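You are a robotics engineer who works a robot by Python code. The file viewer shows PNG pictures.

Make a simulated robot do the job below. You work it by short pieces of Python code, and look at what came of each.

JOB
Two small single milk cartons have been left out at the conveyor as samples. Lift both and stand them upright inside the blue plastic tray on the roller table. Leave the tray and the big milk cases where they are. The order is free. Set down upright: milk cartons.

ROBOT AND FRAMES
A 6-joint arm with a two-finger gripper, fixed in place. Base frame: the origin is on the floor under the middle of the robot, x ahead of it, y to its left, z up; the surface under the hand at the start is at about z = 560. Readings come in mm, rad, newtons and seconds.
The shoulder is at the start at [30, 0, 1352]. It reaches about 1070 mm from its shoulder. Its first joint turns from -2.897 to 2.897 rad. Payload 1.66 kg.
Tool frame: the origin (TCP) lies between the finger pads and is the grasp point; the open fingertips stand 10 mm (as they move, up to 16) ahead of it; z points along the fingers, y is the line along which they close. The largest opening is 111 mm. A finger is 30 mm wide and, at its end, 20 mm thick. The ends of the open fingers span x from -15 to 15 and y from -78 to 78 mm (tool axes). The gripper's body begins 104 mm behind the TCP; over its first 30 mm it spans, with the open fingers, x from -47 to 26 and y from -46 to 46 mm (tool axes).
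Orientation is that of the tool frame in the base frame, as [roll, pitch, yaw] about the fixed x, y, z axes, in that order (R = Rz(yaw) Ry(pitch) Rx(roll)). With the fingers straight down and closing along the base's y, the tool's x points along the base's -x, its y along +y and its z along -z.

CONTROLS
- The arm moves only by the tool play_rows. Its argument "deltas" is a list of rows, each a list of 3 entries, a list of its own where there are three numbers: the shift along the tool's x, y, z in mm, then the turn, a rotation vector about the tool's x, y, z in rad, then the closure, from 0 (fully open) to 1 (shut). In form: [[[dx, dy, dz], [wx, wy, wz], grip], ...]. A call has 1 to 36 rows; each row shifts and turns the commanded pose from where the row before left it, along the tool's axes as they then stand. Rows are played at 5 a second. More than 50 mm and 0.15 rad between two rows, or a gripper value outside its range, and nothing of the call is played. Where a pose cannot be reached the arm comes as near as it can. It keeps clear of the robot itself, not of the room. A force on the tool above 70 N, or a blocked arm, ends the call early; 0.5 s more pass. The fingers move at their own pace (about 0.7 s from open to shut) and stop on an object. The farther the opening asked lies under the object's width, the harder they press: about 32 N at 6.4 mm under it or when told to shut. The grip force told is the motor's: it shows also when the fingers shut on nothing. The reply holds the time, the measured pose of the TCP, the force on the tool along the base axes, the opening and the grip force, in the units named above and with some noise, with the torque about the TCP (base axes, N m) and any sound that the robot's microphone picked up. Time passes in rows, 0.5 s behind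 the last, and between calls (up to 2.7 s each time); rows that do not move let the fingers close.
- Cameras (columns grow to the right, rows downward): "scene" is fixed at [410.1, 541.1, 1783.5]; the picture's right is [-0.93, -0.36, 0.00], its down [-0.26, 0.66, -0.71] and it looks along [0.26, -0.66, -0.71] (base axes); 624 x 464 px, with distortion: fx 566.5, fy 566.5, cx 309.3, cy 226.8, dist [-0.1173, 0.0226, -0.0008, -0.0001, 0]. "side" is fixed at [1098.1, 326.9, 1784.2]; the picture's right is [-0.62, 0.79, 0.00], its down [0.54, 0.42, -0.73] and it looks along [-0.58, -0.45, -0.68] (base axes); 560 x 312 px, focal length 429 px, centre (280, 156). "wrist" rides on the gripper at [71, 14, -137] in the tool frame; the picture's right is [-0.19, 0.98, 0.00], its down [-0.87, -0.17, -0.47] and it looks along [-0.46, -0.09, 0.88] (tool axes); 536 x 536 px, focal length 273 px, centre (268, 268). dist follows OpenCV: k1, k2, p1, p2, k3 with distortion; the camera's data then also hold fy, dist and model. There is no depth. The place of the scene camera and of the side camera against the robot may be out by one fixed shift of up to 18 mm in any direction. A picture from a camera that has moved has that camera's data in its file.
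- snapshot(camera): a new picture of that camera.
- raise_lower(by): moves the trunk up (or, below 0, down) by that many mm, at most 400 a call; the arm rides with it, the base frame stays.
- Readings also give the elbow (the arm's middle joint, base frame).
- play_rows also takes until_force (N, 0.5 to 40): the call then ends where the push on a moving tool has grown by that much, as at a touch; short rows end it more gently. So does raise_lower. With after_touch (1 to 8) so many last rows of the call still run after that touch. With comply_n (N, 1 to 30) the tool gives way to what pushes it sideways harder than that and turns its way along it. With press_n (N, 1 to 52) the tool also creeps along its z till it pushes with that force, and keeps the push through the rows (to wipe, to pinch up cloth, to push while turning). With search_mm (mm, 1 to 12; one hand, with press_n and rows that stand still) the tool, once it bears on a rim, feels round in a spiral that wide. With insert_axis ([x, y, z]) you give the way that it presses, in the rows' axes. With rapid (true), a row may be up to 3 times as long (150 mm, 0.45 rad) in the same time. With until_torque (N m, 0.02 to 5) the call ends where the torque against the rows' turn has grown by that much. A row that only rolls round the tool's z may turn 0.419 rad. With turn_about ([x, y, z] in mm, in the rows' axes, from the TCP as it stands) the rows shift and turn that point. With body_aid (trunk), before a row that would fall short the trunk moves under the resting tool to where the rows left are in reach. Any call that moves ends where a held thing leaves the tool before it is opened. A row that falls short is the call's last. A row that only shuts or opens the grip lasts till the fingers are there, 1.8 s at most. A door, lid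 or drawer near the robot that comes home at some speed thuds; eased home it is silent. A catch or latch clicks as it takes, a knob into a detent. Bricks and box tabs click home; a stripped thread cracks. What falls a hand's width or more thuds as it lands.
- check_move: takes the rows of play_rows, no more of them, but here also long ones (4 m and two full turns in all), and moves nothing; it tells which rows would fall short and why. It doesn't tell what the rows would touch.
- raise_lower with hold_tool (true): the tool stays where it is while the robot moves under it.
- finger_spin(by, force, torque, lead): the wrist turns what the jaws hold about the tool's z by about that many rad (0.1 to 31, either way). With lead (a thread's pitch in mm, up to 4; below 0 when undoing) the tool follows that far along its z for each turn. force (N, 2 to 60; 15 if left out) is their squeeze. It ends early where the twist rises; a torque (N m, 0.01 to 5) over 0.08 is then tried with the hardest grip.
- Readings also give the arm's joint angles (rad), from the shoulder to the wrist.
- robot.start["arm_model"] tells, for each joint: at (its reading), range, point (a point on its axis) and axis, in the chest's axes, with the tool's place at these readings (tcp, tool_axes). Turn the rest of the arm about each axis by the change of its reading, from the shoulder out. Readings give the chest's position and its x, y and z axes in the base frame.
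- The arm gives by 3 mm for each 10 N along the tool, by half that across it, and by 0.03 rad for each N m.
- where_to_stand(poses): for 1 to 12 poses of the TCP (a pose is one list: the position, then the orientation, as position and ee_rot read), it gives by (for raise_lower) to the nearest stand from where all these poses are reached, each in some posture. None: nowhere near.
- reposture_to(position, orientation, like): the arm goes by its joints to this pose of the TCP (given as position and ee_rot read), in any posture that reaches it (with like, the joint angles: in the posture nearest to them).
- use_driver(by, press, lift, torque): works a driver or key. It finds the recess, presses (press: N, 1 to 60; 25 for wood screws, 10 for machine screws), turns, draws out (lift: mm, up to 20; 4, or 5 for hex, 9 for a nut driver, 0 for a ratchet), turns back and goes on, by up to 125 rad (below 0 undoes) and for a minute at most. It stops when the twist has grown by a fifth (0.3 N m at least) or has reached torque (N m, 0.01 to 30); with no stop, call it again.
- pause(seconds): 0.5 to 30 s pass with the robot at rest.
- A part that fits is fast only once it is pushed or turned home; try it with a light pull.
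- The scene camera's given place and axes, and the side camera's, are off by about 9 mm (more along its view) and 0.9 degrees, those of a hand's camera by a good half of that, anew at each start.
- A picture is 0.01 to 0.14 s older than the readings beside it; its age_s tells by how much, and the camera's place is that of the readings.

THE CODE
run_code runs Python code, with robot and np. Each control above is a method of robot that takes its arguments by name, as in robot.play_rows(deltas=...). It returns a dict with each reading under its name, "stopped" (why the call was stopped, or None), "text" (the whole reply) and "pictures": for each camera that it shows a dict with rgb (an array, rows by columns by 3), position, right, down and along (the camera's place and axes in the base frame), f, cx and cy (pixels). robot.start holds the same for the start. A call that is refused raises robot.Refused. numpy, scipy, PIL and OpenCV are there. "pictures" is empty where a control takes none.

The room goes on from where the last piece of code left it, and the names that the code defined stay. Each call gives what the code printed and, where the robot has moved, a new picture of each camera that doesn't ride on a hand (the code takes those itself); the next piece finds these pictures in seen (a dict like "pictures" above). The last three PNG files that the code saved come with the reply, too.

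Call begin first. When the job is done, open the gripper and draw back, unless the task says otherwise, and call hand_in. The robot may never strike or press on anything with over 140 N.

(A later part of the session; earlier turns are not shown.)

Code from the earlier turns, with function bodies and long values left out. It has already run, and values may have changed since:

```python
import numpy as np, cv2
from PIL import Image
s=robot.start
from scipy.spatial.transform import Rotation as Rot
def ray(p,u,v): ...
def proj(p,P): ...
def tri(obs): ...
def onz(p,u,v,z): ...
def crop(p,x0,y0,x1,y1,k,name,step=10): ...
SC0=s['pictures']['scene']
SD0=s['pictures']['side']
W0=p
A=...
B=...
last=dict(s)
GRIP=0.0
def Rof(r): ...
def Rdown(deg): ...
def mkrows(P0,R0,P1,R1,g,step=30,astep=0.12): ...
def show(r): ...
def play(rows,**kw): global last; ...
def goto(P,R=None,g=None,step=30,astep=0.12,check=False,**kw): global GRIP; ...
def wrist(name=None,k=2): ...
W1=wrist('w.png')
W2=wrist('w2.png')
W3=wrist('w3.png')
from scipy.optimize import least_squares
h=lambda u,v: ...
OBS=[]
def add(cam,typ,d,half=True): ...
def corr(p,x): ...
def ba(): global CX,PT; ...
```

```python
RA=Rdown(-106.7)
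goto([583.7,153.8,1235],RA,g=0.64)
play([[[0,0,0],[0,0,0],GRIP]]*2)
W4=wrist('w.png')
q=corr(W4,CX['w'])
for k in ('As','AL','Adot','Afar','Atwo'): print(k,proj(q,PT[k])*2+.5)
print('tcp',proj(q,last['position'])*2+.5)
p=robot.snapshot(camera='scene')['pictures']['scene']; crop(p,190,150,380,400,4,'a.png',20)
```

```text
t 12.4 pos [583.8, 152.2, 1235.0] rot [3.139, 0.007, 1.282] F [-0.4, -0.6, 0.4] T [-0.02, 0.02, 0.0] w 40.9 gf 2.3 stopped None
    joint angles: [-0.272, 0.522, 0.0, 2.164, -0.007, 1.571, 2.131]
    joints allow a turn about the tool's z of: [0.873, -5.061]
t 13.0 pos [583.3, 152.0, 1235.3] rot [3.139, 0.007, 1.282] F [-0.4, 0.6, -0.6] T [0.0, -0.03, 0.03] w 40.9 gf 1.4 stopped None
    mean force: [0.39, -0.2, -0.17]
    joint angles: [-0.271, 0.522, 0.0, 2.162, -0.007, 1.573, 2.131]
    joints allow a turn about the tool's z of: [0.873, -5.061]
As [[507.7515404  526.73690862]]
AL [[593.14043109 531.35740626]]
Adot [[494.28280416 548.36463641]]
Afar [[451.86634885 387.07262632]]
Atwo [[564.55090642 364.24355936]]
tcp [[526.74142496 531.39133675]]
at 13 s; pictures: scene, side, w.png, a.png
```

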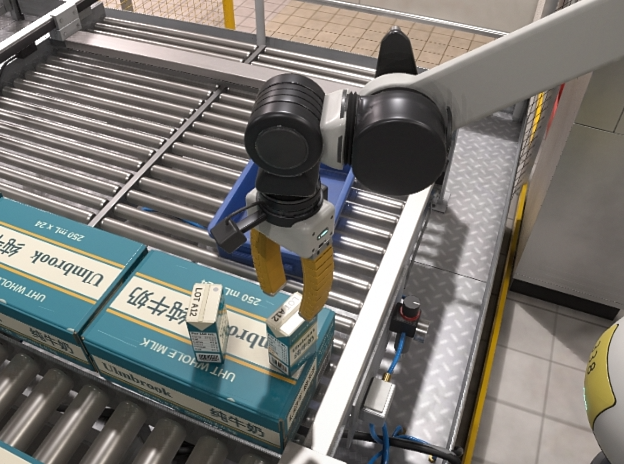

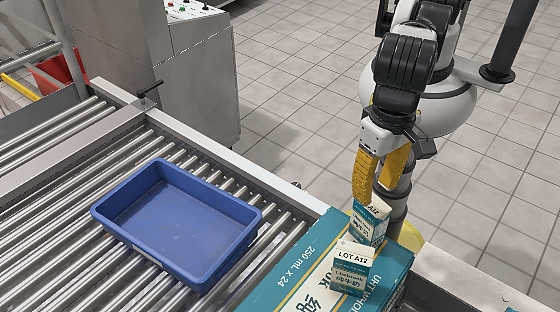

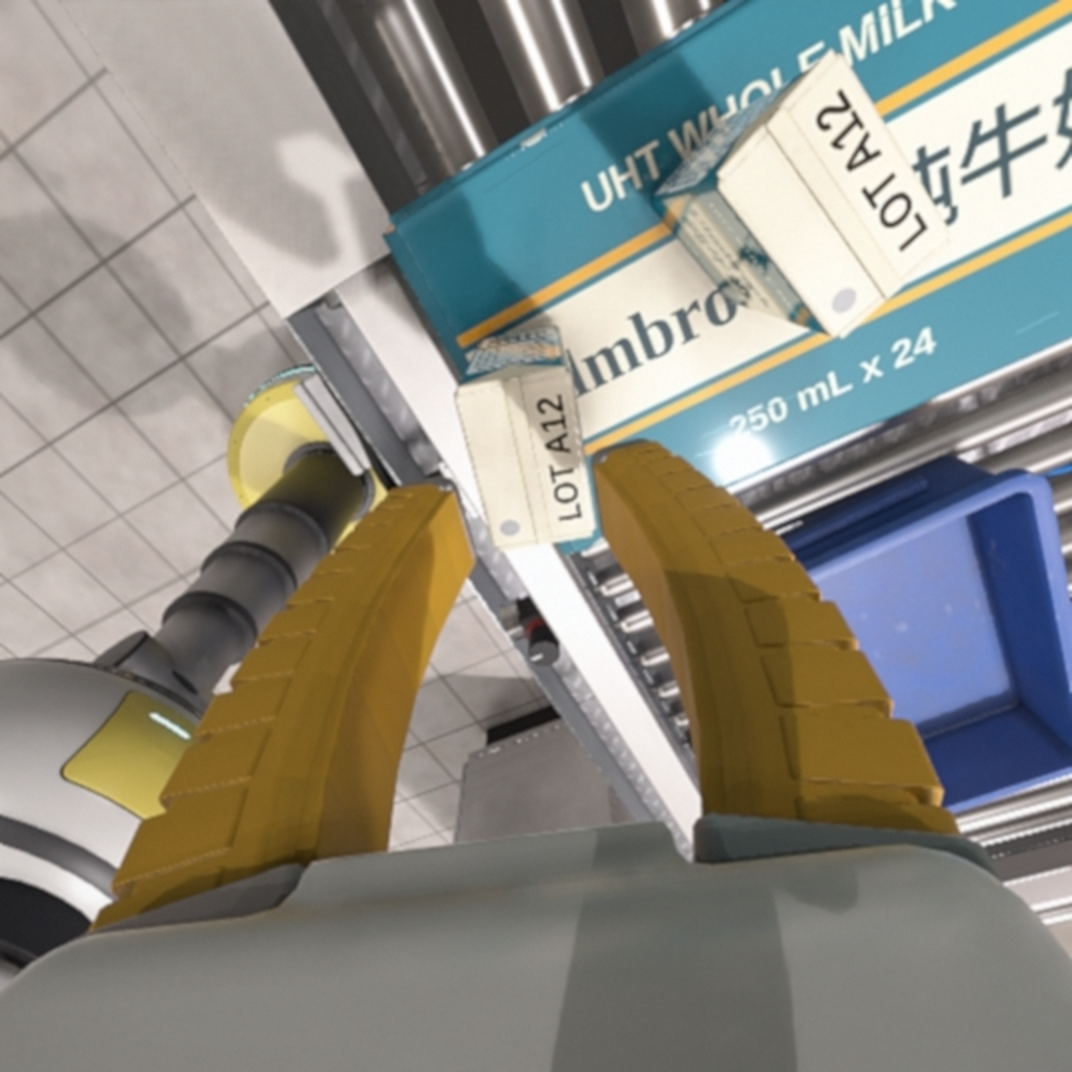

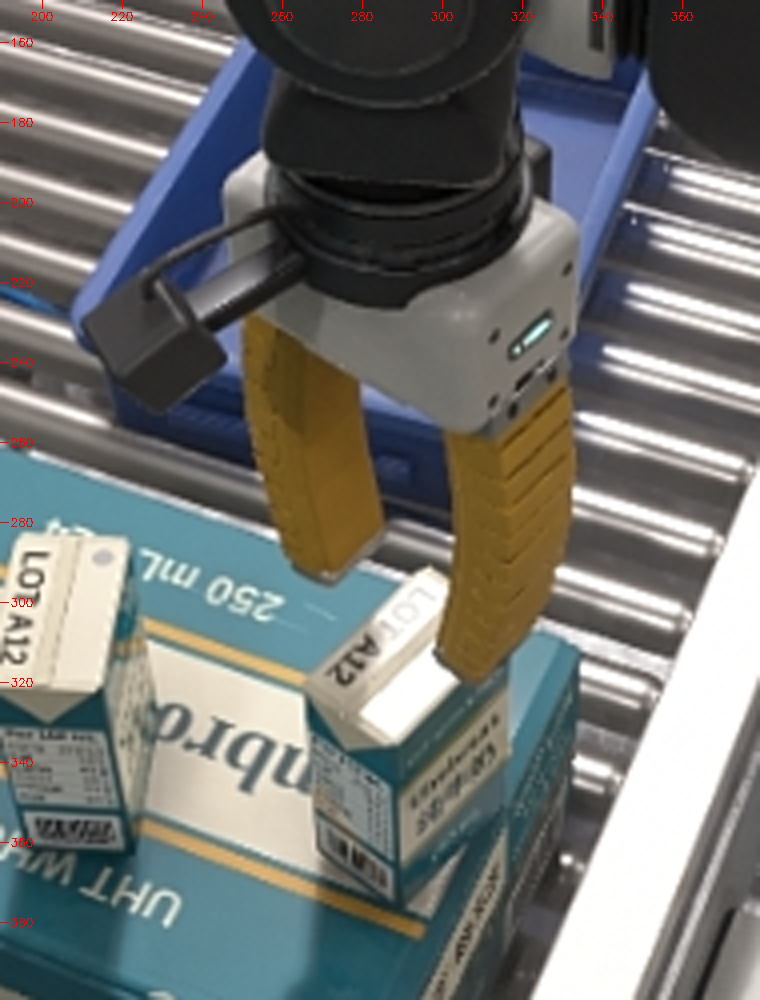

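```python
goto([583.7,153.8,1215],RA,g=0.32)
play([[[0,0,0],[0,0,0],GRIP]]*2)
goto([583.7,153.8,1162],RA,step=10,until_force=5)
W5=wrist('w.png')
p=robot.snapshot(camera='scene')['pictures']['scene']; crop(p,190,200,380,400,5,'a.png',20)
```

```text
t 13.9 pos [583.0, 153.7, 1214.3] rot [-3.139, 0.001, 1.283] F [0.3, 0.7, 1.0] T [-0.02, 0.01, -0.02] w 76.6 gf 1.0 stopped None
    joint angles: [-0.271, 0.555, 0.0, 2.211, 0.002, 1.573, 2.129]
    joints allow a turn about the tool's z of: [0.873, -5.061]
t 14.3 pos [582.8, 153.6, 1214.5] rot [-3.139, 0.001, 1.283] F [0.9, 0.5, -0.3] T [0.01, 0.01, 0.0] w 76.6 gf 1.3 stopped None
    mean force: [-0.01, 0.07, -0.35]
    joint angles: [-0.271, 0.555, 0.0, 2.21, 0.002, 1.573, 2.129]
    joints allow a turn about the tool's z of: [0.873, -5.061]
t 16.8 pos [583.5, 155.8, 1161.2] rot [3.137, -0.007, 1.283] F [0.0, -0.5, -1.3] T [0.01, -0.02, -0.02] w 76.6 gf 1.1 stopped None
    joint angles: [-0.274, 0.646, 0.0, 2.339, 0.002, 1.564, 2.133]
    joints allow a turn about the tool's z of: [0.873, -5.061]
at 17 s; pictures: scene, side, w.png, a.png
```

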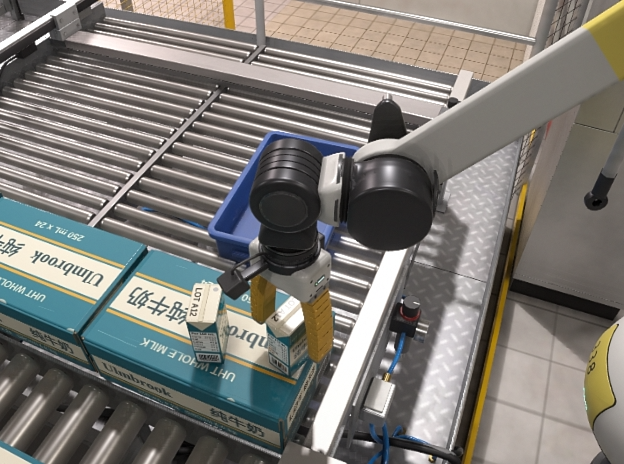

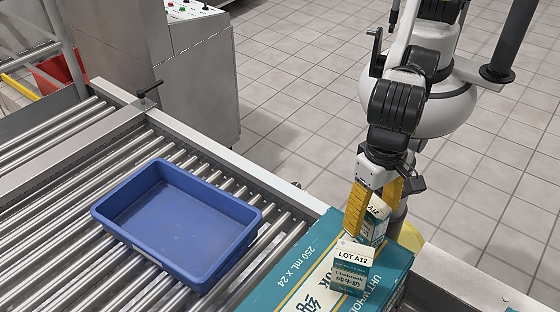

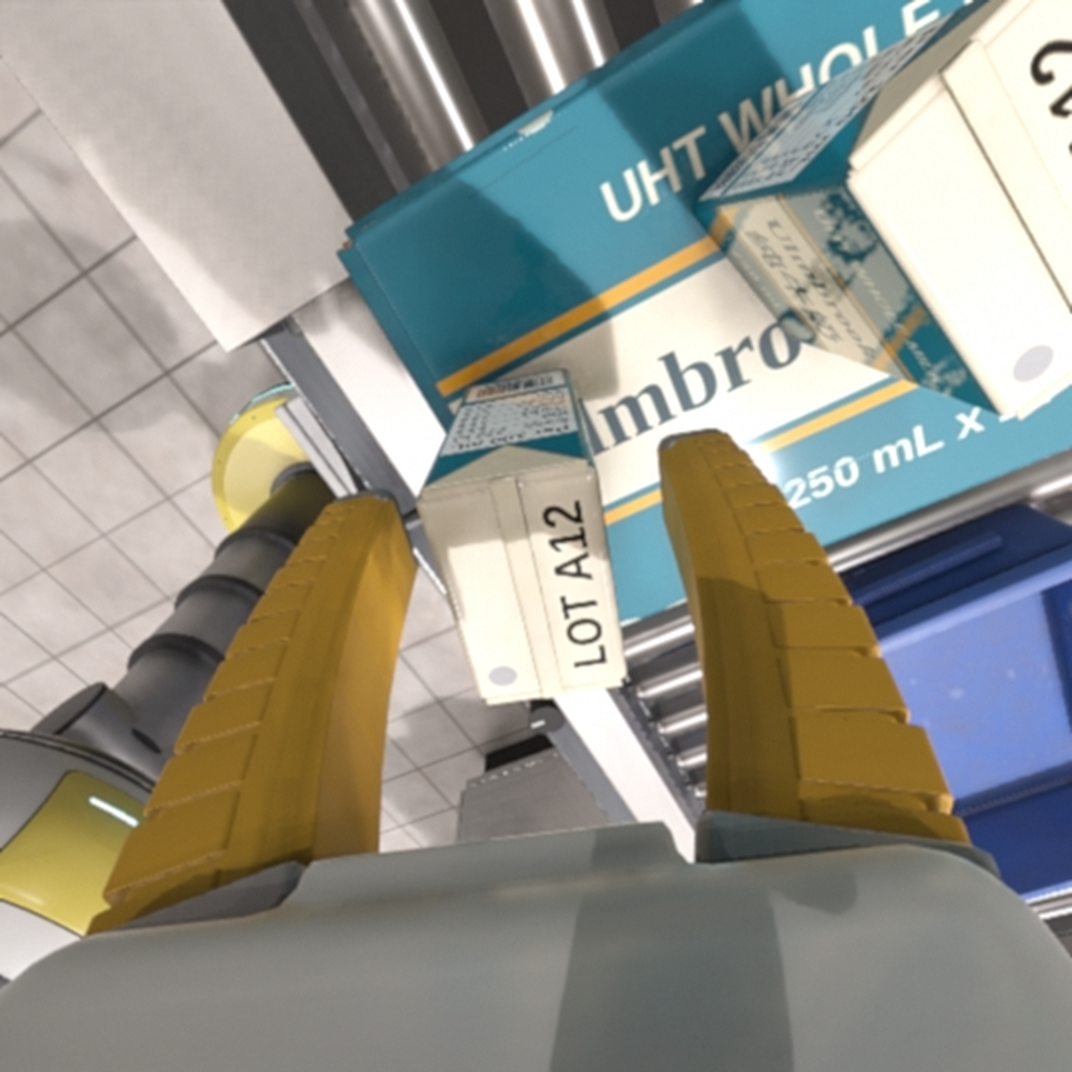

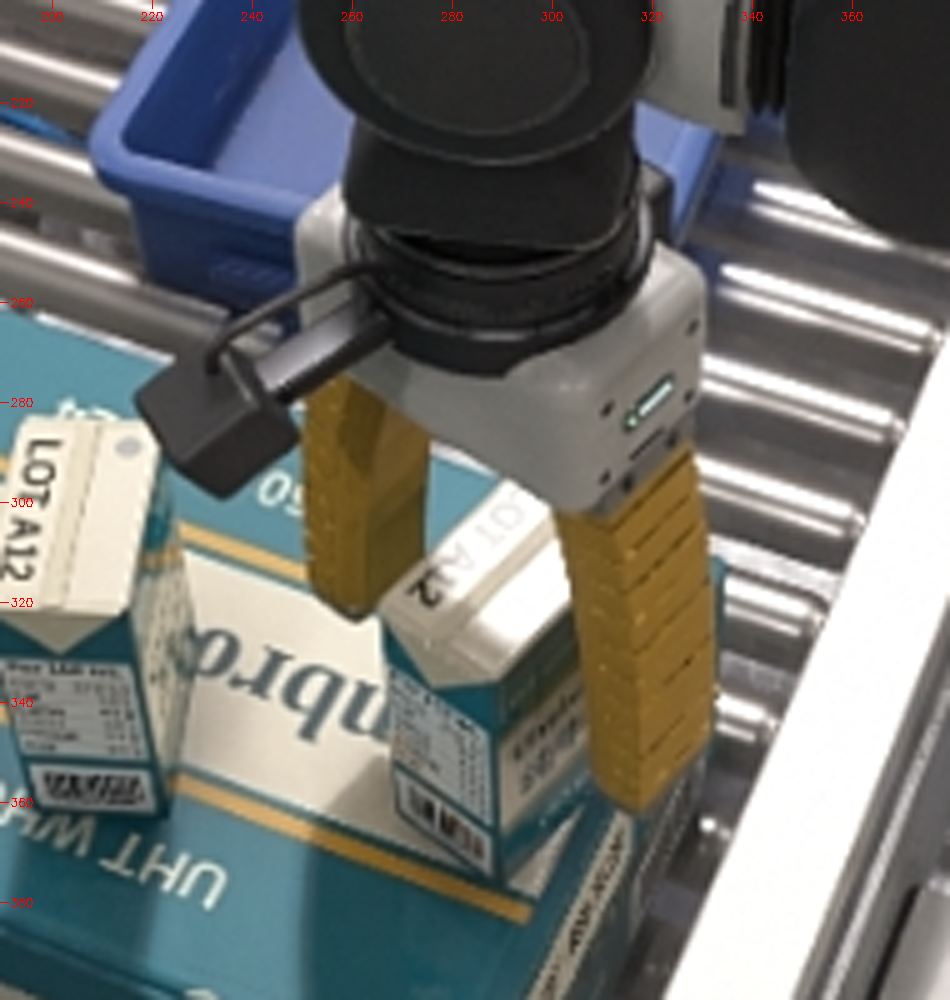

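```python
q=corr(W5,CX['w'])
c=[onz(q,*h(*u),1188.7) for u in ((421,495),(594,461),(626,684),(486,704))]
print(c,np.mean(c,0), Rof(last['ee_rot']).T@(np.mean(c,0)-last['position']))
goto([583.7,153.8,1160],RA)
for g in (0.5,0.6):
    GRIP=g; play([[[0,0,0],[0,0,0],GRIP]]*2)
GRIP=0.69; play([[[0,0,0],[0,0,0],GRIP]]*3)
W6=wrist('w.png')
```

```text
[array([ 574.8,  186.3, 1188.7]), array([ 611.7,  175.9, 1188.7]), array([ 593.1,  114.7, 1188.7]), array([ 556.3,  125.8, 1188.7])] [ 583.975  150.675 1188.7  ] [ -4.58677797   2.03657136 -27.52371877]
t 17.5 pos [584.4, 153.1, 1160.6] rot [-3.14, -0.001, 1.274] F [0.9, -0.6, 0.5] T [-0.01, 0.02, -0.01] w 76.6 gf 0.9 stopped None
    joint angles: [-0.271, 0.651, 0.0, 2.337, 0.002, 1.573, 2.138]
    joints allow a turn about the tool's z of: [0.873, -5.061]
t 18.4 pos [584.3, 153.1, 1160.7] rot [-3.14, -0.001, 1.274] F [0.8, -0.3, -0.1] T [0.0, 0.01, 0.01] w 55.5 gf 1.7 stopped None
    mean force: [0.19, 0.1, 0.16]
    joint angles: [-0.271, 0.651, 0.0, 2.337, 0.002, 1.573, 2.138]
    joints allow a turn about the tool's z of: [0.873, -5.061]
t 19.4 pos [584.3, 153.1, 1160.7] rot [-3.14, -0.001, 1.274] F [-1.8, -0.2, -0.1] T [-0.01, 0.06, -0.03] w 45.1 gf 1.4 stopped None
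    mean force: [0.22, -0.08, 0.3]
    joint angles: [-0.271, 0.651, 0.0, 2.337, 0.002, 1.573, 2.138]
    joints allow a turn about the tool's z of: [0.873, -5.061]
t 20.6 pos [584.7, 153.3, 1162.5] rot [-3.14, -0.001, 1.274] F [0.2, 1.0, 3.0] T [-0.01, -0.01, -0.01] w 38.5 gf 15.7 stopped None
    mean force: [-0.52, 0.0, 1.29]
    joint angles: [-0.271, 0.649, 0.0, 2.337, 0.002, 1.571, 2.138]
    joints allow a turn about the tool's z of: [0.873, -5.061]
at 21 s; pictures: scene, side, w.png
```

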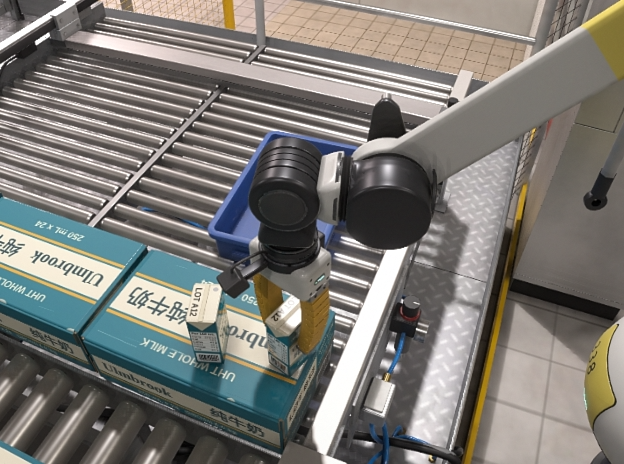

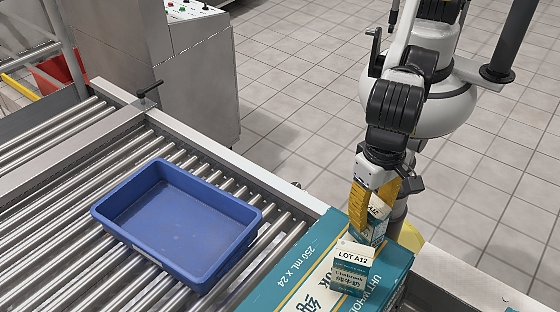

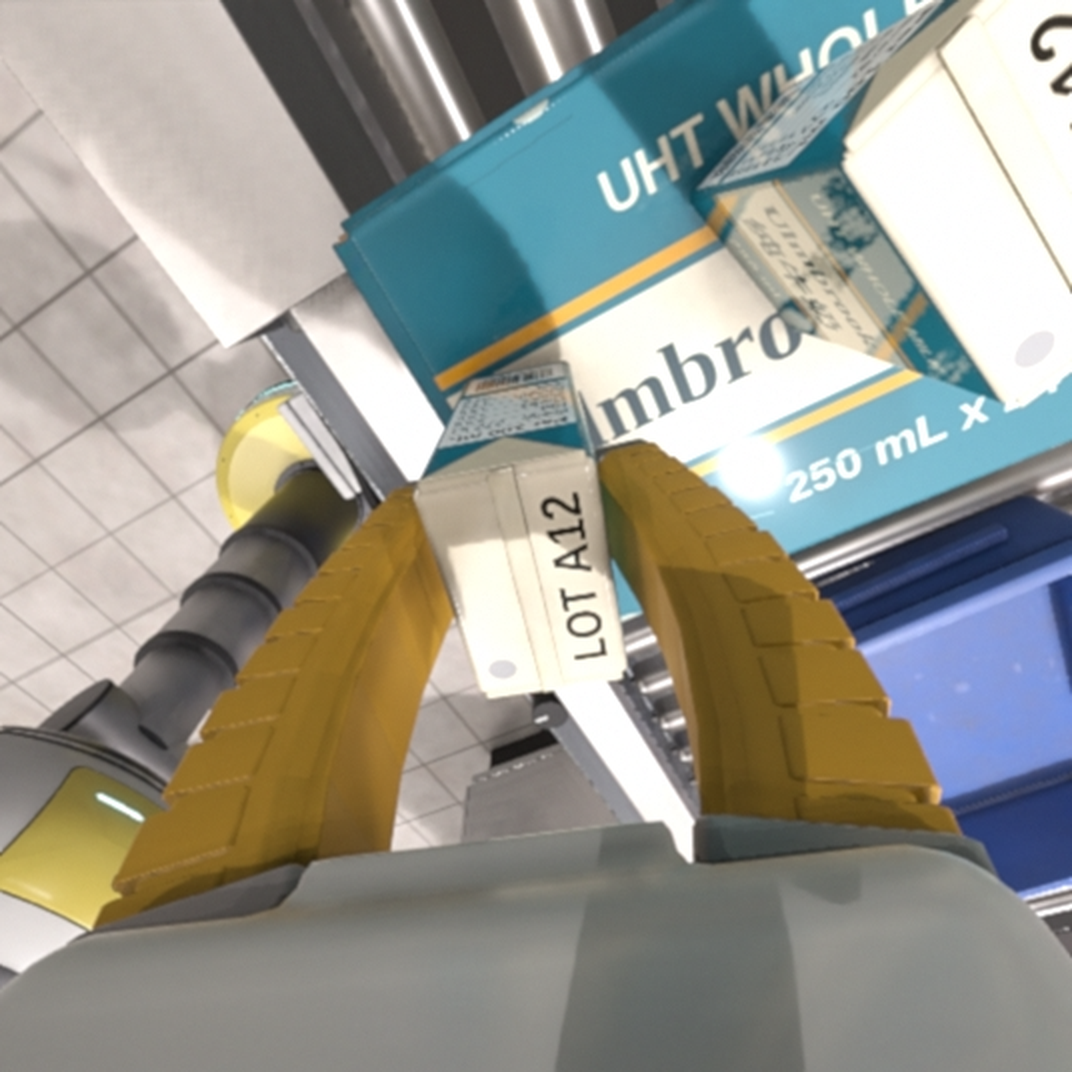

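```python
goto([584,153.3,1195],RA,step=8)
r=robot.pause(seconds=1);last=r;show(r)
W7=wrist('w.png')
p=robot.snapshot(camera='scene')['pictures']['scene']; crop(p,190,200,380,400,5,'a.png',20)
```

```text
t 21.9 pos [585.4, 155.5, 1194.0] rot [-3.14, 0.001, 1.283] F [0.2, 1.5, -2.6] T [-0.01, -0.01, 0.03] w 37.0 gf 13.3 stopped None
    joint angles: [-0.272, 0.593, 0.0, 2.258, 0.002, 1.573, 2.131]
    joints allow a turn about the tool's z of: [0.873, -5.061]
t 22.9 pos [585.5, 155.6, 1193.7] rot [-3.14, 0.001, 1.283] F [0.5, -0.5, -2.1] T [0.01, -0.03, -0.02] w 37.0 gf 13.1 stopped None
    mean force: [0.06, -0.04, -2.76]
    joint angles: [-0.272, 0.593, 0.0, 2.258, 0.002, 1.573, 2.131]
at 23 s; pictures: scene, side, w.png, a.png
```

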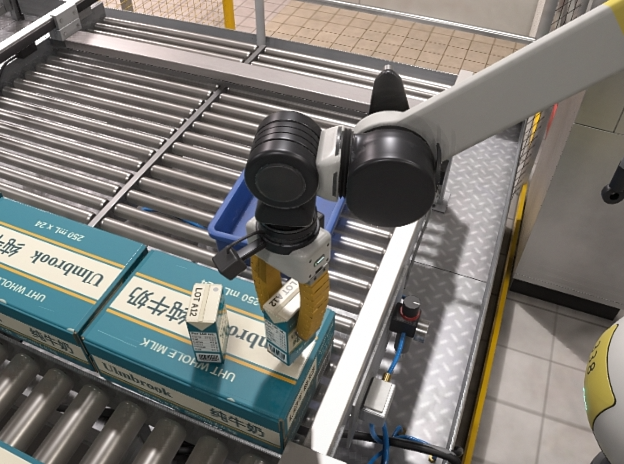

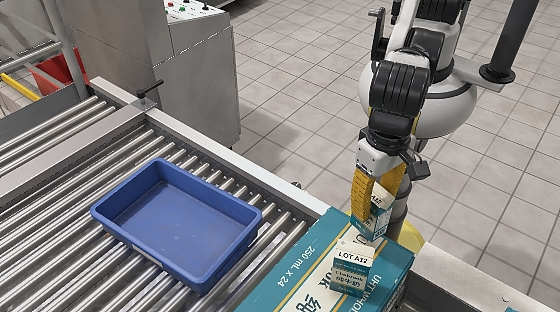

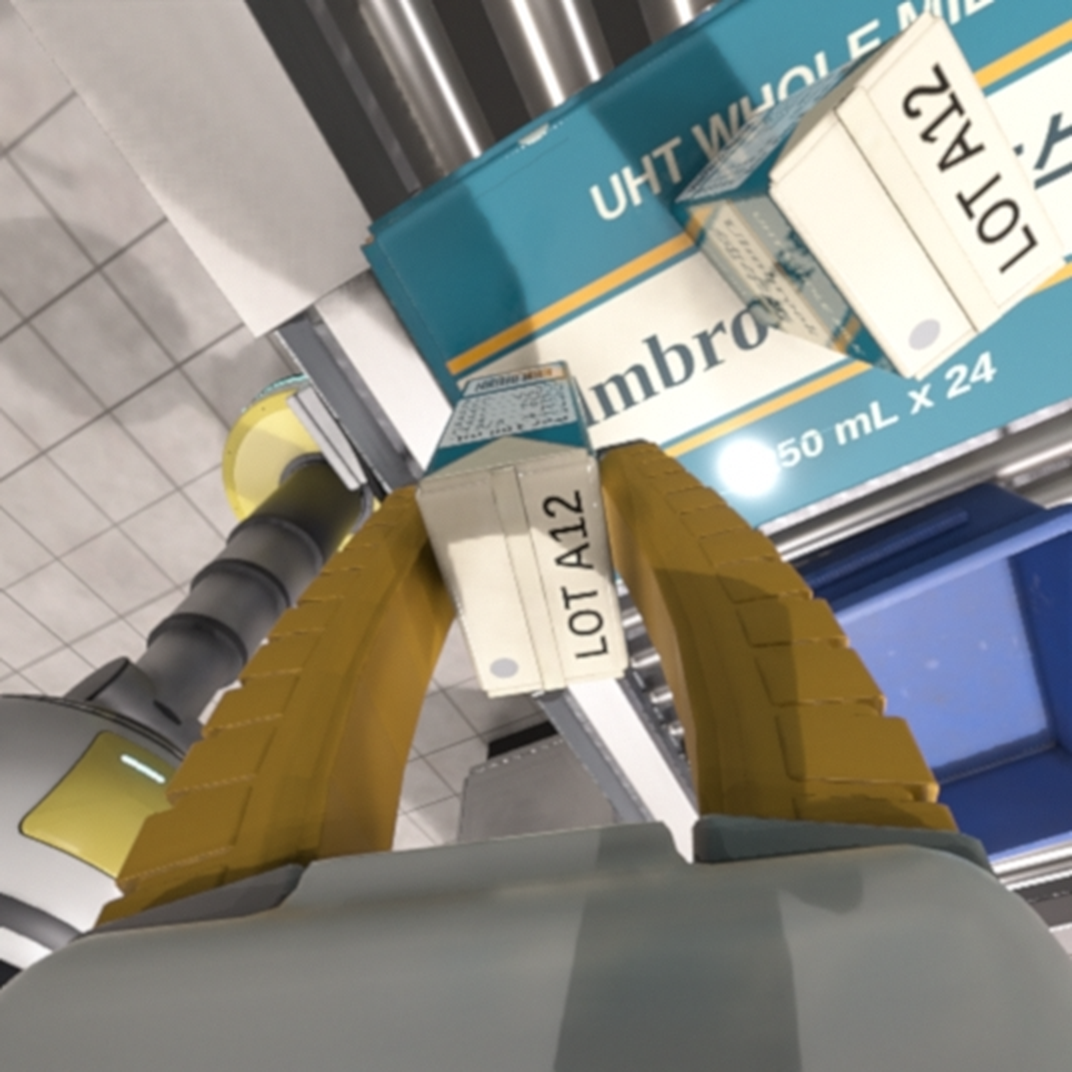

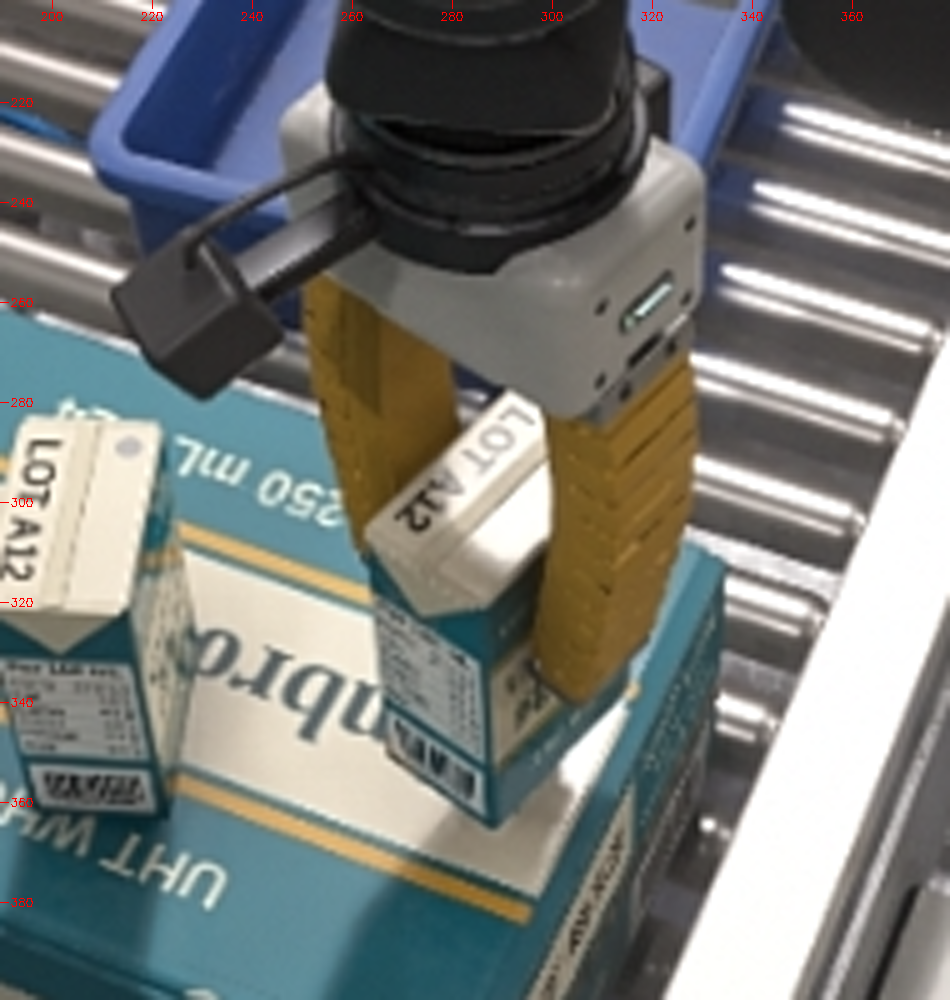

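```python
GRIP=0.715; play([[[0,0,0],[0,0,0],GRIP]]*3)
RT=Rdown(-85.3)
goto([585,153,1225],RA,step=12)
rows=mkrows(last['position'],Rof(last['ee_rot']),[620,-20,1225],RA,GRIP,50)+mkrows([620,-20,1225],RA,[752,-280,1190],RT,GRIP,50)+mkrows([752,-280,1190],RT,[752,-280,1035],RT,GRIP,30)
print(robot.check_move(deltas=rows)['text'])
```

```text
t 24.3 pos [585.8, 155.7, 1193.9] rot [-3.14, 0.001, 1.283] F [-0.6, 0.1, -2.6] T [0.01, 0.03, -0.04] w 36.5 gf 19.5 stopped None
    mean force: [0.08, 0.34, -2.65]
    joint angles: [-0.272, 0.593, 0.0, 2.258, 0.002, 1.573, 2.131]
    joints allow a turn about the tool's z of: [0.873, -5.061]
t 25.3 pos [583.9, 152.5, 1225.8] rot [-3.14, 0.001, 1.283] F [-1.2, 0.6, -2.5] T [0.03, 0.0, -0.02] w 36.5 gf 19.6 stopped None
    joint angles: [-0.269, 0.539, 0.0, 2.185, 0.002, 1.573, 2.128]
    joints allow a turn about the tool's z of: [0.873, -5.061]
every row is in reach
at 25 s; pictures: scene, side
```

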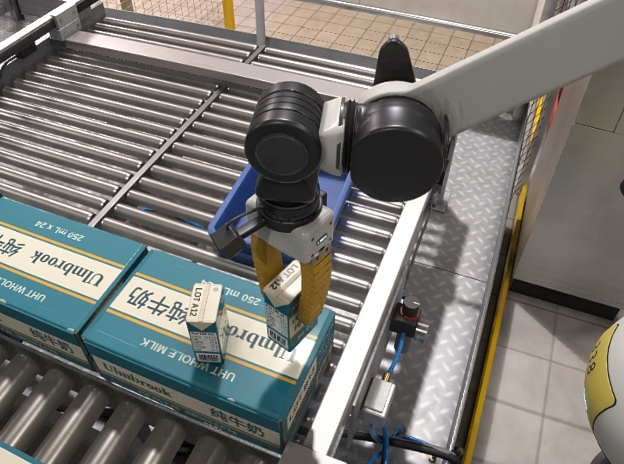

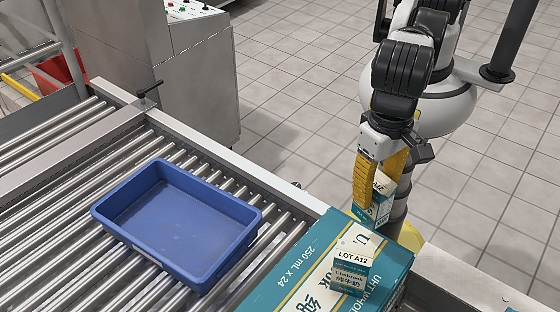

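```python
goto([620,-20,1225],RA,step=20)
goto([754,-280,1170],RT,step=20)
W8=wrist('w.png')
```

```text
t 27.7 pos [618.8, -21.2, 1224.3] rot [-3.14, 0.003, 1.274] F [-0.9, -0.2, -2.7] T [-0.01, -0.02, 0.0] w 36.5 gf 20.0 stopped None
    joint angles: [0.035, 0.572, 0.0, 2.164, -0.002, 1.573, 1.833]
    joints allow a turn about the tool's z of: [1.047, -4.712]
t 31.2 pos [754.5, -279.2, 1170.6] rot [3.138, 0.003, 1.651] F [-0.2, -1.0, -2.1] T [-0.03, 0.0, -0.02] w 36.5 gf 19.7 stopped None
    joint angles: [0.368, 1.147, 0.0, 1.824, 0.0, 1.566, 1.121]
    joints allow a turn about the tool's z of: [1.745, -4.014]
at 31 s; pictures: scene, side, w.png
```

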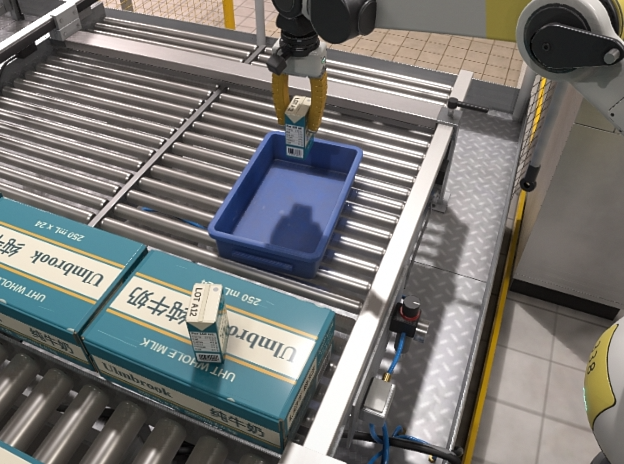

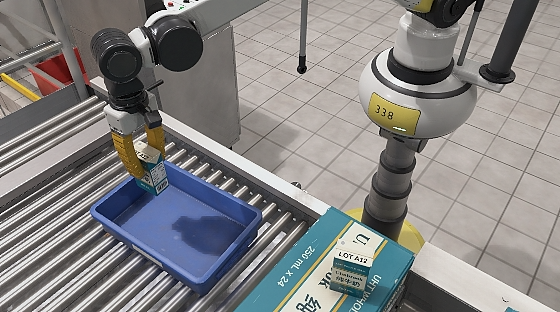

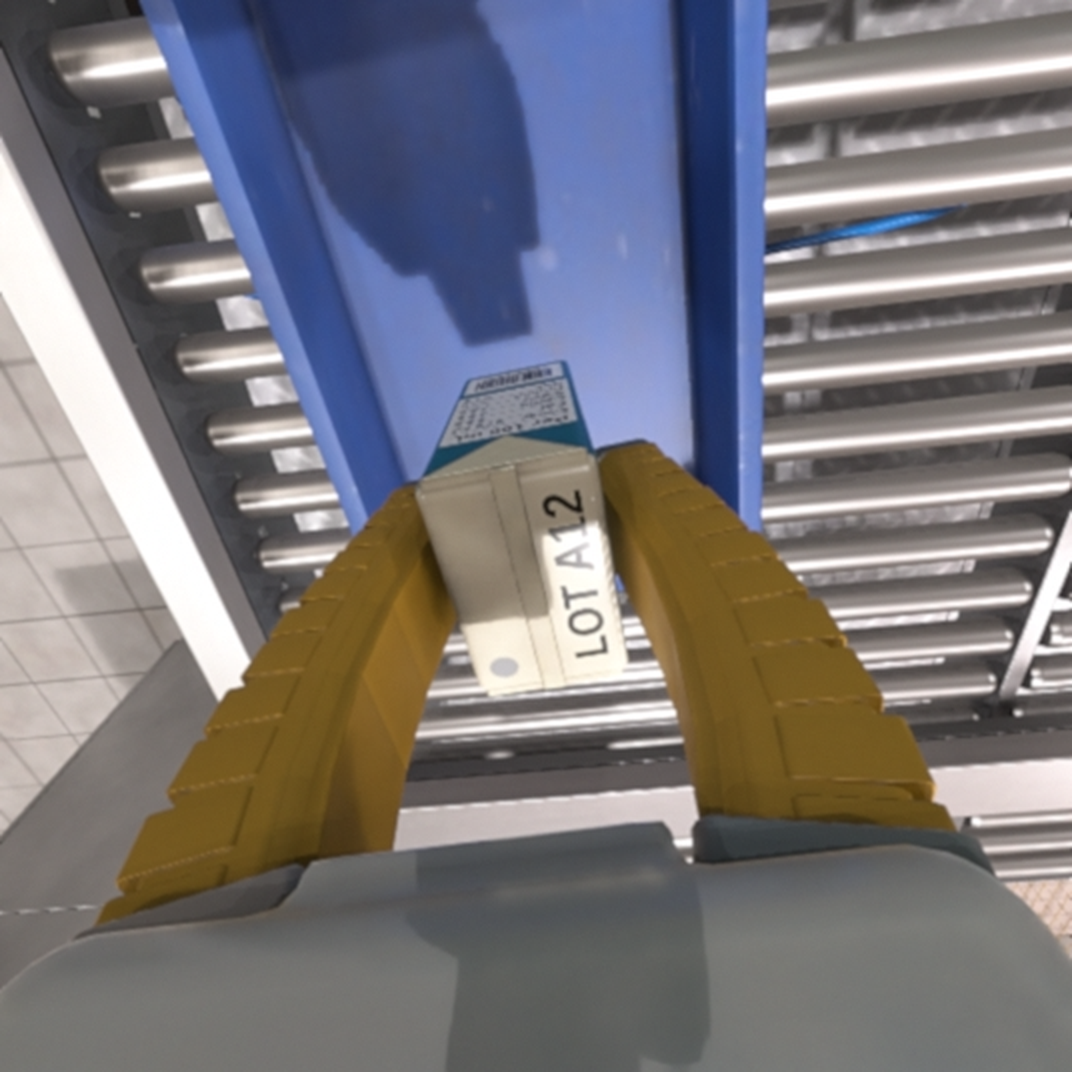

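```python
add(W8,'w',dict(spot=(547,259),s2=(623,245)))
add(SC0,'sc',dict(s2=(263,207)),False);add(SD0,'sd',dict(s2=(162.5,249)),False)
ba()
goto([756,-282,1072],RT,step=12,until_force=5)
W9=wrist('w.png')
```

```text
rms 0.7999984919278388 4.467627020546914
w [ 2.5254  0.6818  0.2201 -0.0074 -0.0036  0.0008]
sc [ 1.0293  7.2785 -1.9142 -0.0058 -0.0016 -0.0104]
sd [ 5.9412 -1.9987 -3.2186 -0.0021  0.0071 -0.0005]
AL [ 593.1  117.8 1188.4]
Adot [ 556.8  129.6 1190.3]
Afar [ 574.8  189.2 1190.3]
As [ 566.1  135.8 1191.1]
Atwo [ 610.8  178.7 1190.8]
BL [ 724.8  159.  1188.2]
Bb [ 704.9  217.1 1091. ]
Bdot [ 689.5  146.7 1189.1]
Bfar [ 669.4  205.1 1188.9]
Bs [ 693.5  157.2 1191.2]
Btwo [ 704.2  217.3 1190.4]
c1 [ 556.4   56.8 1084.7]
c3 [ 889.8   52.  1080. ]
s2 [ 811.3 -216.6  972.5]
s3 [ 742.2 -189.5  972.6]
spot [ 770.1 -218.7  972.3]
tfi [ 668.7 -383.3 1043.6]
tfo [ 858.2 -371.9 1043.2]
tni [ 643.1  -81.6 1039.4]
tno [ 836.6  -65.  1041.6]
t 35.6 pos [756.3, -282.3, 1071.2] rot [3.139, -0.004, 1.65] F [1.2, -0.2, -2.8] T [0.03, -0.02, 0.0] w 36.5 gf 20.1 stopped None
    joint angles: [0.374, 1.297, 0.0, 1.969, 0.007, 1.573, 1.117]
    joints allow a turn about the tool's z of: [1.745, -4.014]
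at 36 s; pictures: scene, side, w.png
```

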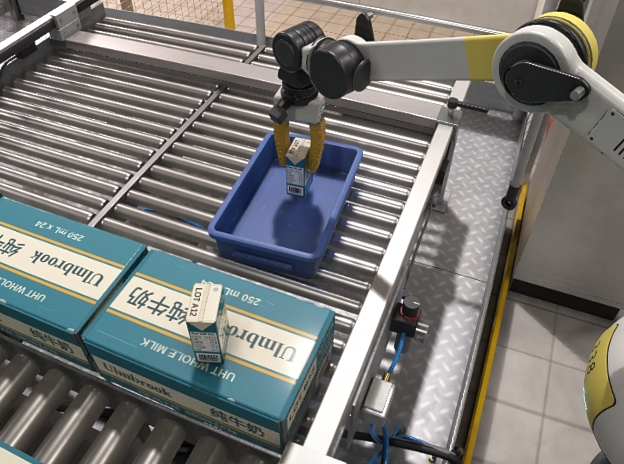

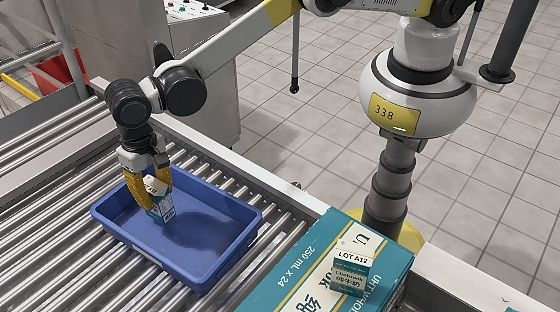

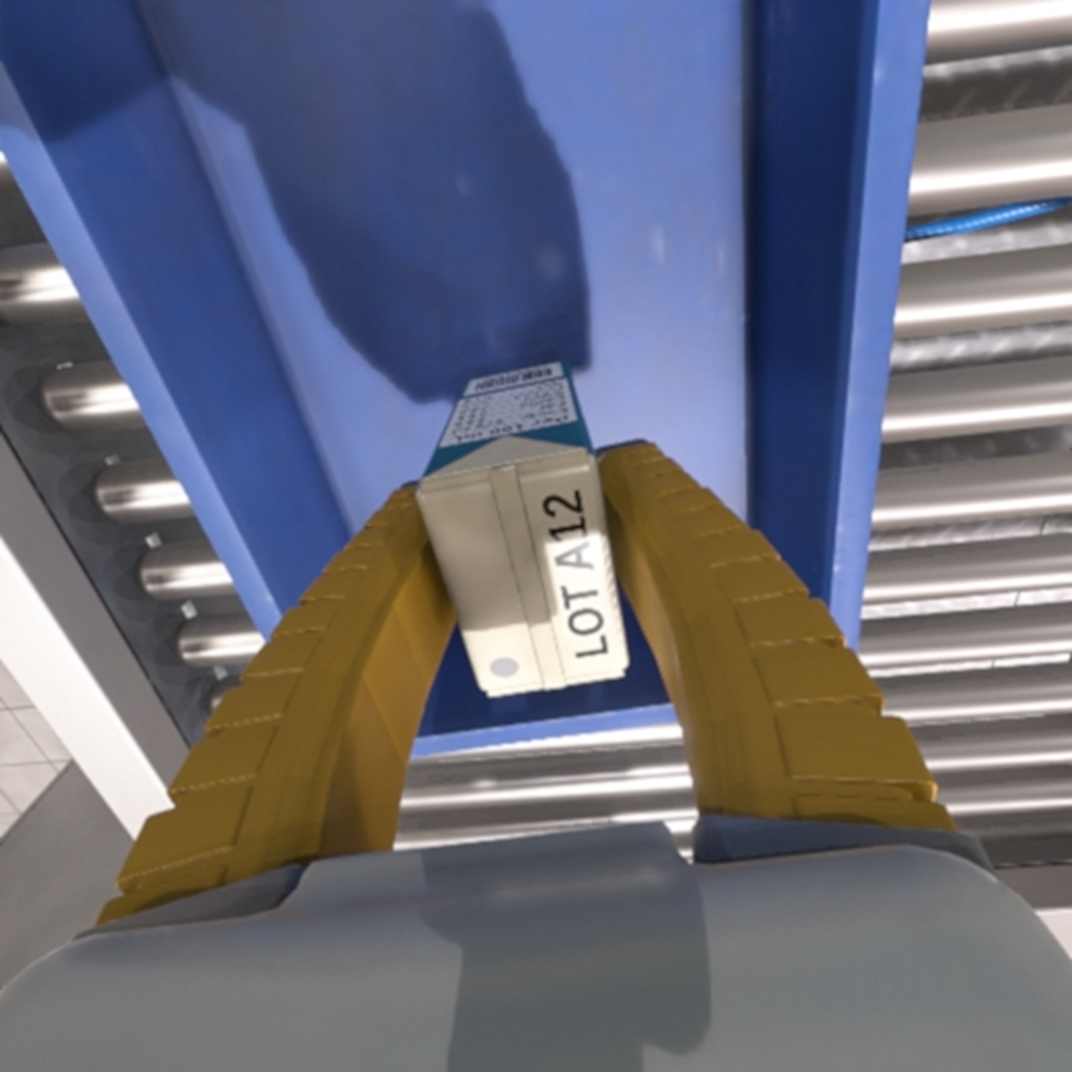

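```python
goto([756,-282,1038],RT,step=1.5,until_force=3)
r=robot.pause(seconds=1);last=r;show(r)
W10=wrist('w.png')
```

```text
t 39.8 pos [757.1, -281.0, 1047.8] rot [3.141, -0.006, 1.659] F [0.3, 0.5, -1.2] T [-0.03, -0.04, 0.02] w 36.5 gf 20.2 stopped stopped in row 19: the force on the tool changed by as much as was asked; the commanded pose now lies on the row's line, as far along as the tool got
    joint angles: [0.372, 1.333, 0.0, 1.995, 0.007, 1.573, 1.11]
    joints allow a turn about the tool's z of: [1.745, -4.014]
    stopped in row 19: the force on the tool changed by as much as was asked; the commanded pose now lies on the row's line, as far along as the tool got
t 40.8 pos [757.1, -281.1, 1047.9] rot [3.141, -0.006, 1.659] F [0.4, -0.1, -1.4] T [-0.02, 0.0, -0.02] w 36.5 gf 19.8 stopped None
    mean force: [0.01, 0.18, -2.11]
    joint angles: [0.372, 1.333, 0.0, 1.995, 0.007, 1.573, 1.11]
at 41 s; pictures: scene, side, w.png
```

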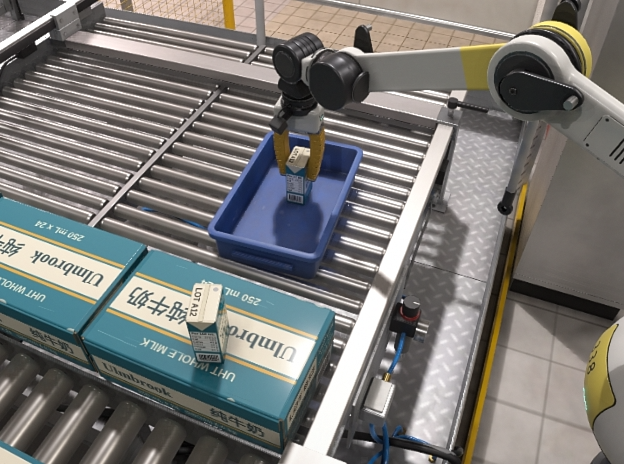

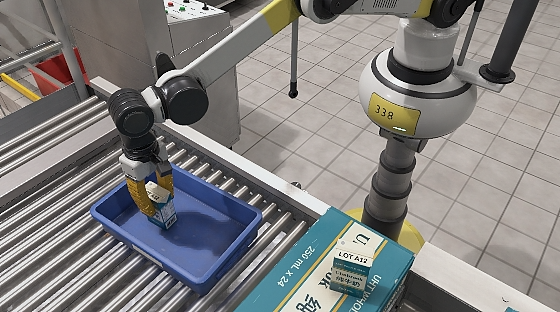

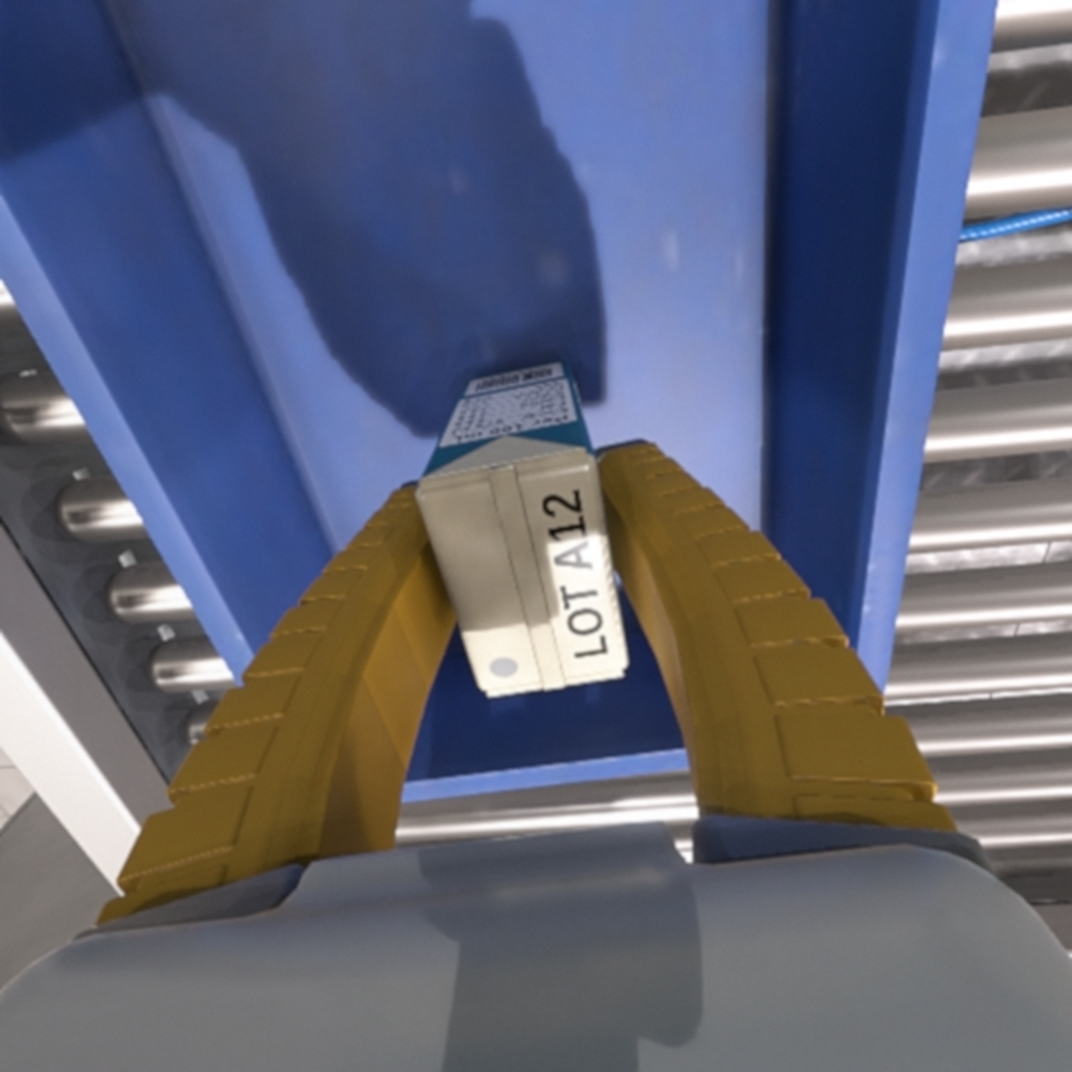

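```python
for i in range(4):
    r=play([[[0,0,0.8],[0,0,0],GRIP]]+[[[0,0,0],[0,0,0],GRIP]]*4)
    r=robot.pause(seconds=0.6);last=r
    mf=r.get('mean force',r['force']);print(mf)
    if mf[2]>-0.5: break
```

```text
t 41.8 pos [757.1, -281.0, 1047.7] rot [3.139, -0.006, 1.659] F [0.0, -0.4, -0.9] T [-0.02, -0.02, -0.01] w 36.9 gf 20.3 stopped None
    mean force: [-0.2, 0.28, -1.05]
    joint angles: [0.372, 1.333, 0.0, 1.995, 0.005, 1.573, 1.11]
    joints allow a turn about the tool's z of: [1.745, -4.014]
[-0.45, 0.5, -0.76]
t 43.5 pos [757.0, -280.9, 1047.4] rot [3.137, -0.004, 1.659] F [0.1, 0.4, 2.6] T [-0.05, -0.01, -0.04] w 36.9 gf 22.2 stopped None
    mean force: [0.16, 0.43, 1.88]
    joint angles: [0.372, 1.333, 0.0, 1.997, 0.005, 1.571, 1.11]
    joints allow a turn about the tool's z of: [1.745, -4.014]
[-0.13, 0.44, 2.03]
at 44 s; pictures: scene, side
```

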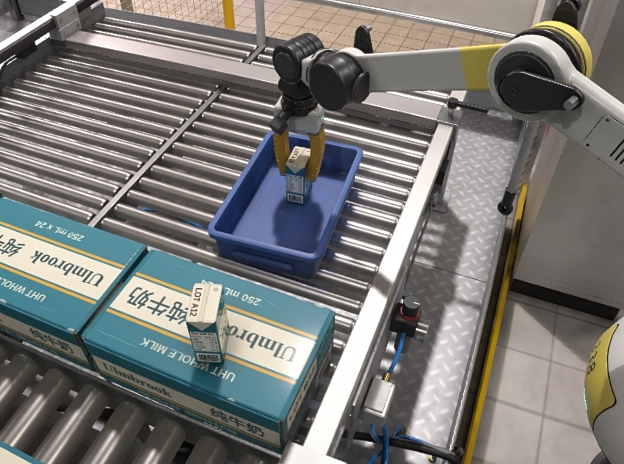

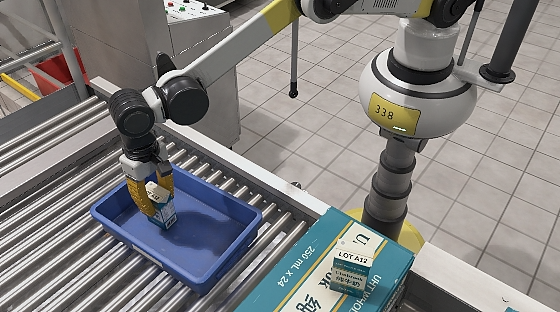

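```python
for g in (0.66,0.6,0.5,0.32):
    GRIP=g; play([[[0,0,0],[0,0,0],GRIP]]*2)
W11=wrist('w.png')
```

```text
t 45.5 pos [757.0, -281.0, 1048.0] rot [3.139, -0.006, 1.659] F [-0.2, 0.0, 1.3] T [0.0, 0.01, -0.01] w 39.4 gf 5.7 stopped None
    mean force: [0.22, -0.11, -0.4]
    joint angles: [0.372, 1.333, 0.0, 1.995, 0.005, 1.571, 1.11]
    joints allow a turn about the tool's z of: [1.745, -4.014]
t 46.5 pos [756.0, -280.7, 1048.3] rot [3.139, -0.006, 1.659] F [-0.8, 0.2, 0.4] T [0.0, 0.0, 0.02] w 45.0 gf 2.1 stopped None
    mean force: [0.13, -0.29, 0.44]
    joint angles: [0.372, 1.333, 0.0, 1.997, 0.005, 1.571, 1.11]
    joints allow a turn about the tool's z of: [1.745, -4.014]
t 47.5 pos [756.0, -280.7, 1048.3] rot [3.139, -0.006, 1.659] F [0.6, 0.0, -1.1] T [0.0, 0.03, 0.01] w 56.1 gf 1.9 stopped None
    mean force: [-0.12, -0.2, 0.17]
    joint angles: [0.372, 1.335, 0.0, 1.997, 0.005, 1.571, 1.11]
    joints allow a turn about the tool's z of: [1.745, -4.014]
t 48.5 pos [756.0, -280.7, 1048.3] rot [3.139, -0.006, 1.659] F [-0.2, -0.7, -0.8] T [-0.03, -0.02, 0.03] w 75.8 gf 1.0 stopped None
    mean force: [-0.16, -0.23, 0.1]
    joint angles: [0.372, 1.335, 0.0, 1.997, 0.005, 1.571, 1.11]
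    joints allow a turn about the tool's z of: [1.745, -4.014]
at 49 s; pictures: scene, side, w.png
```

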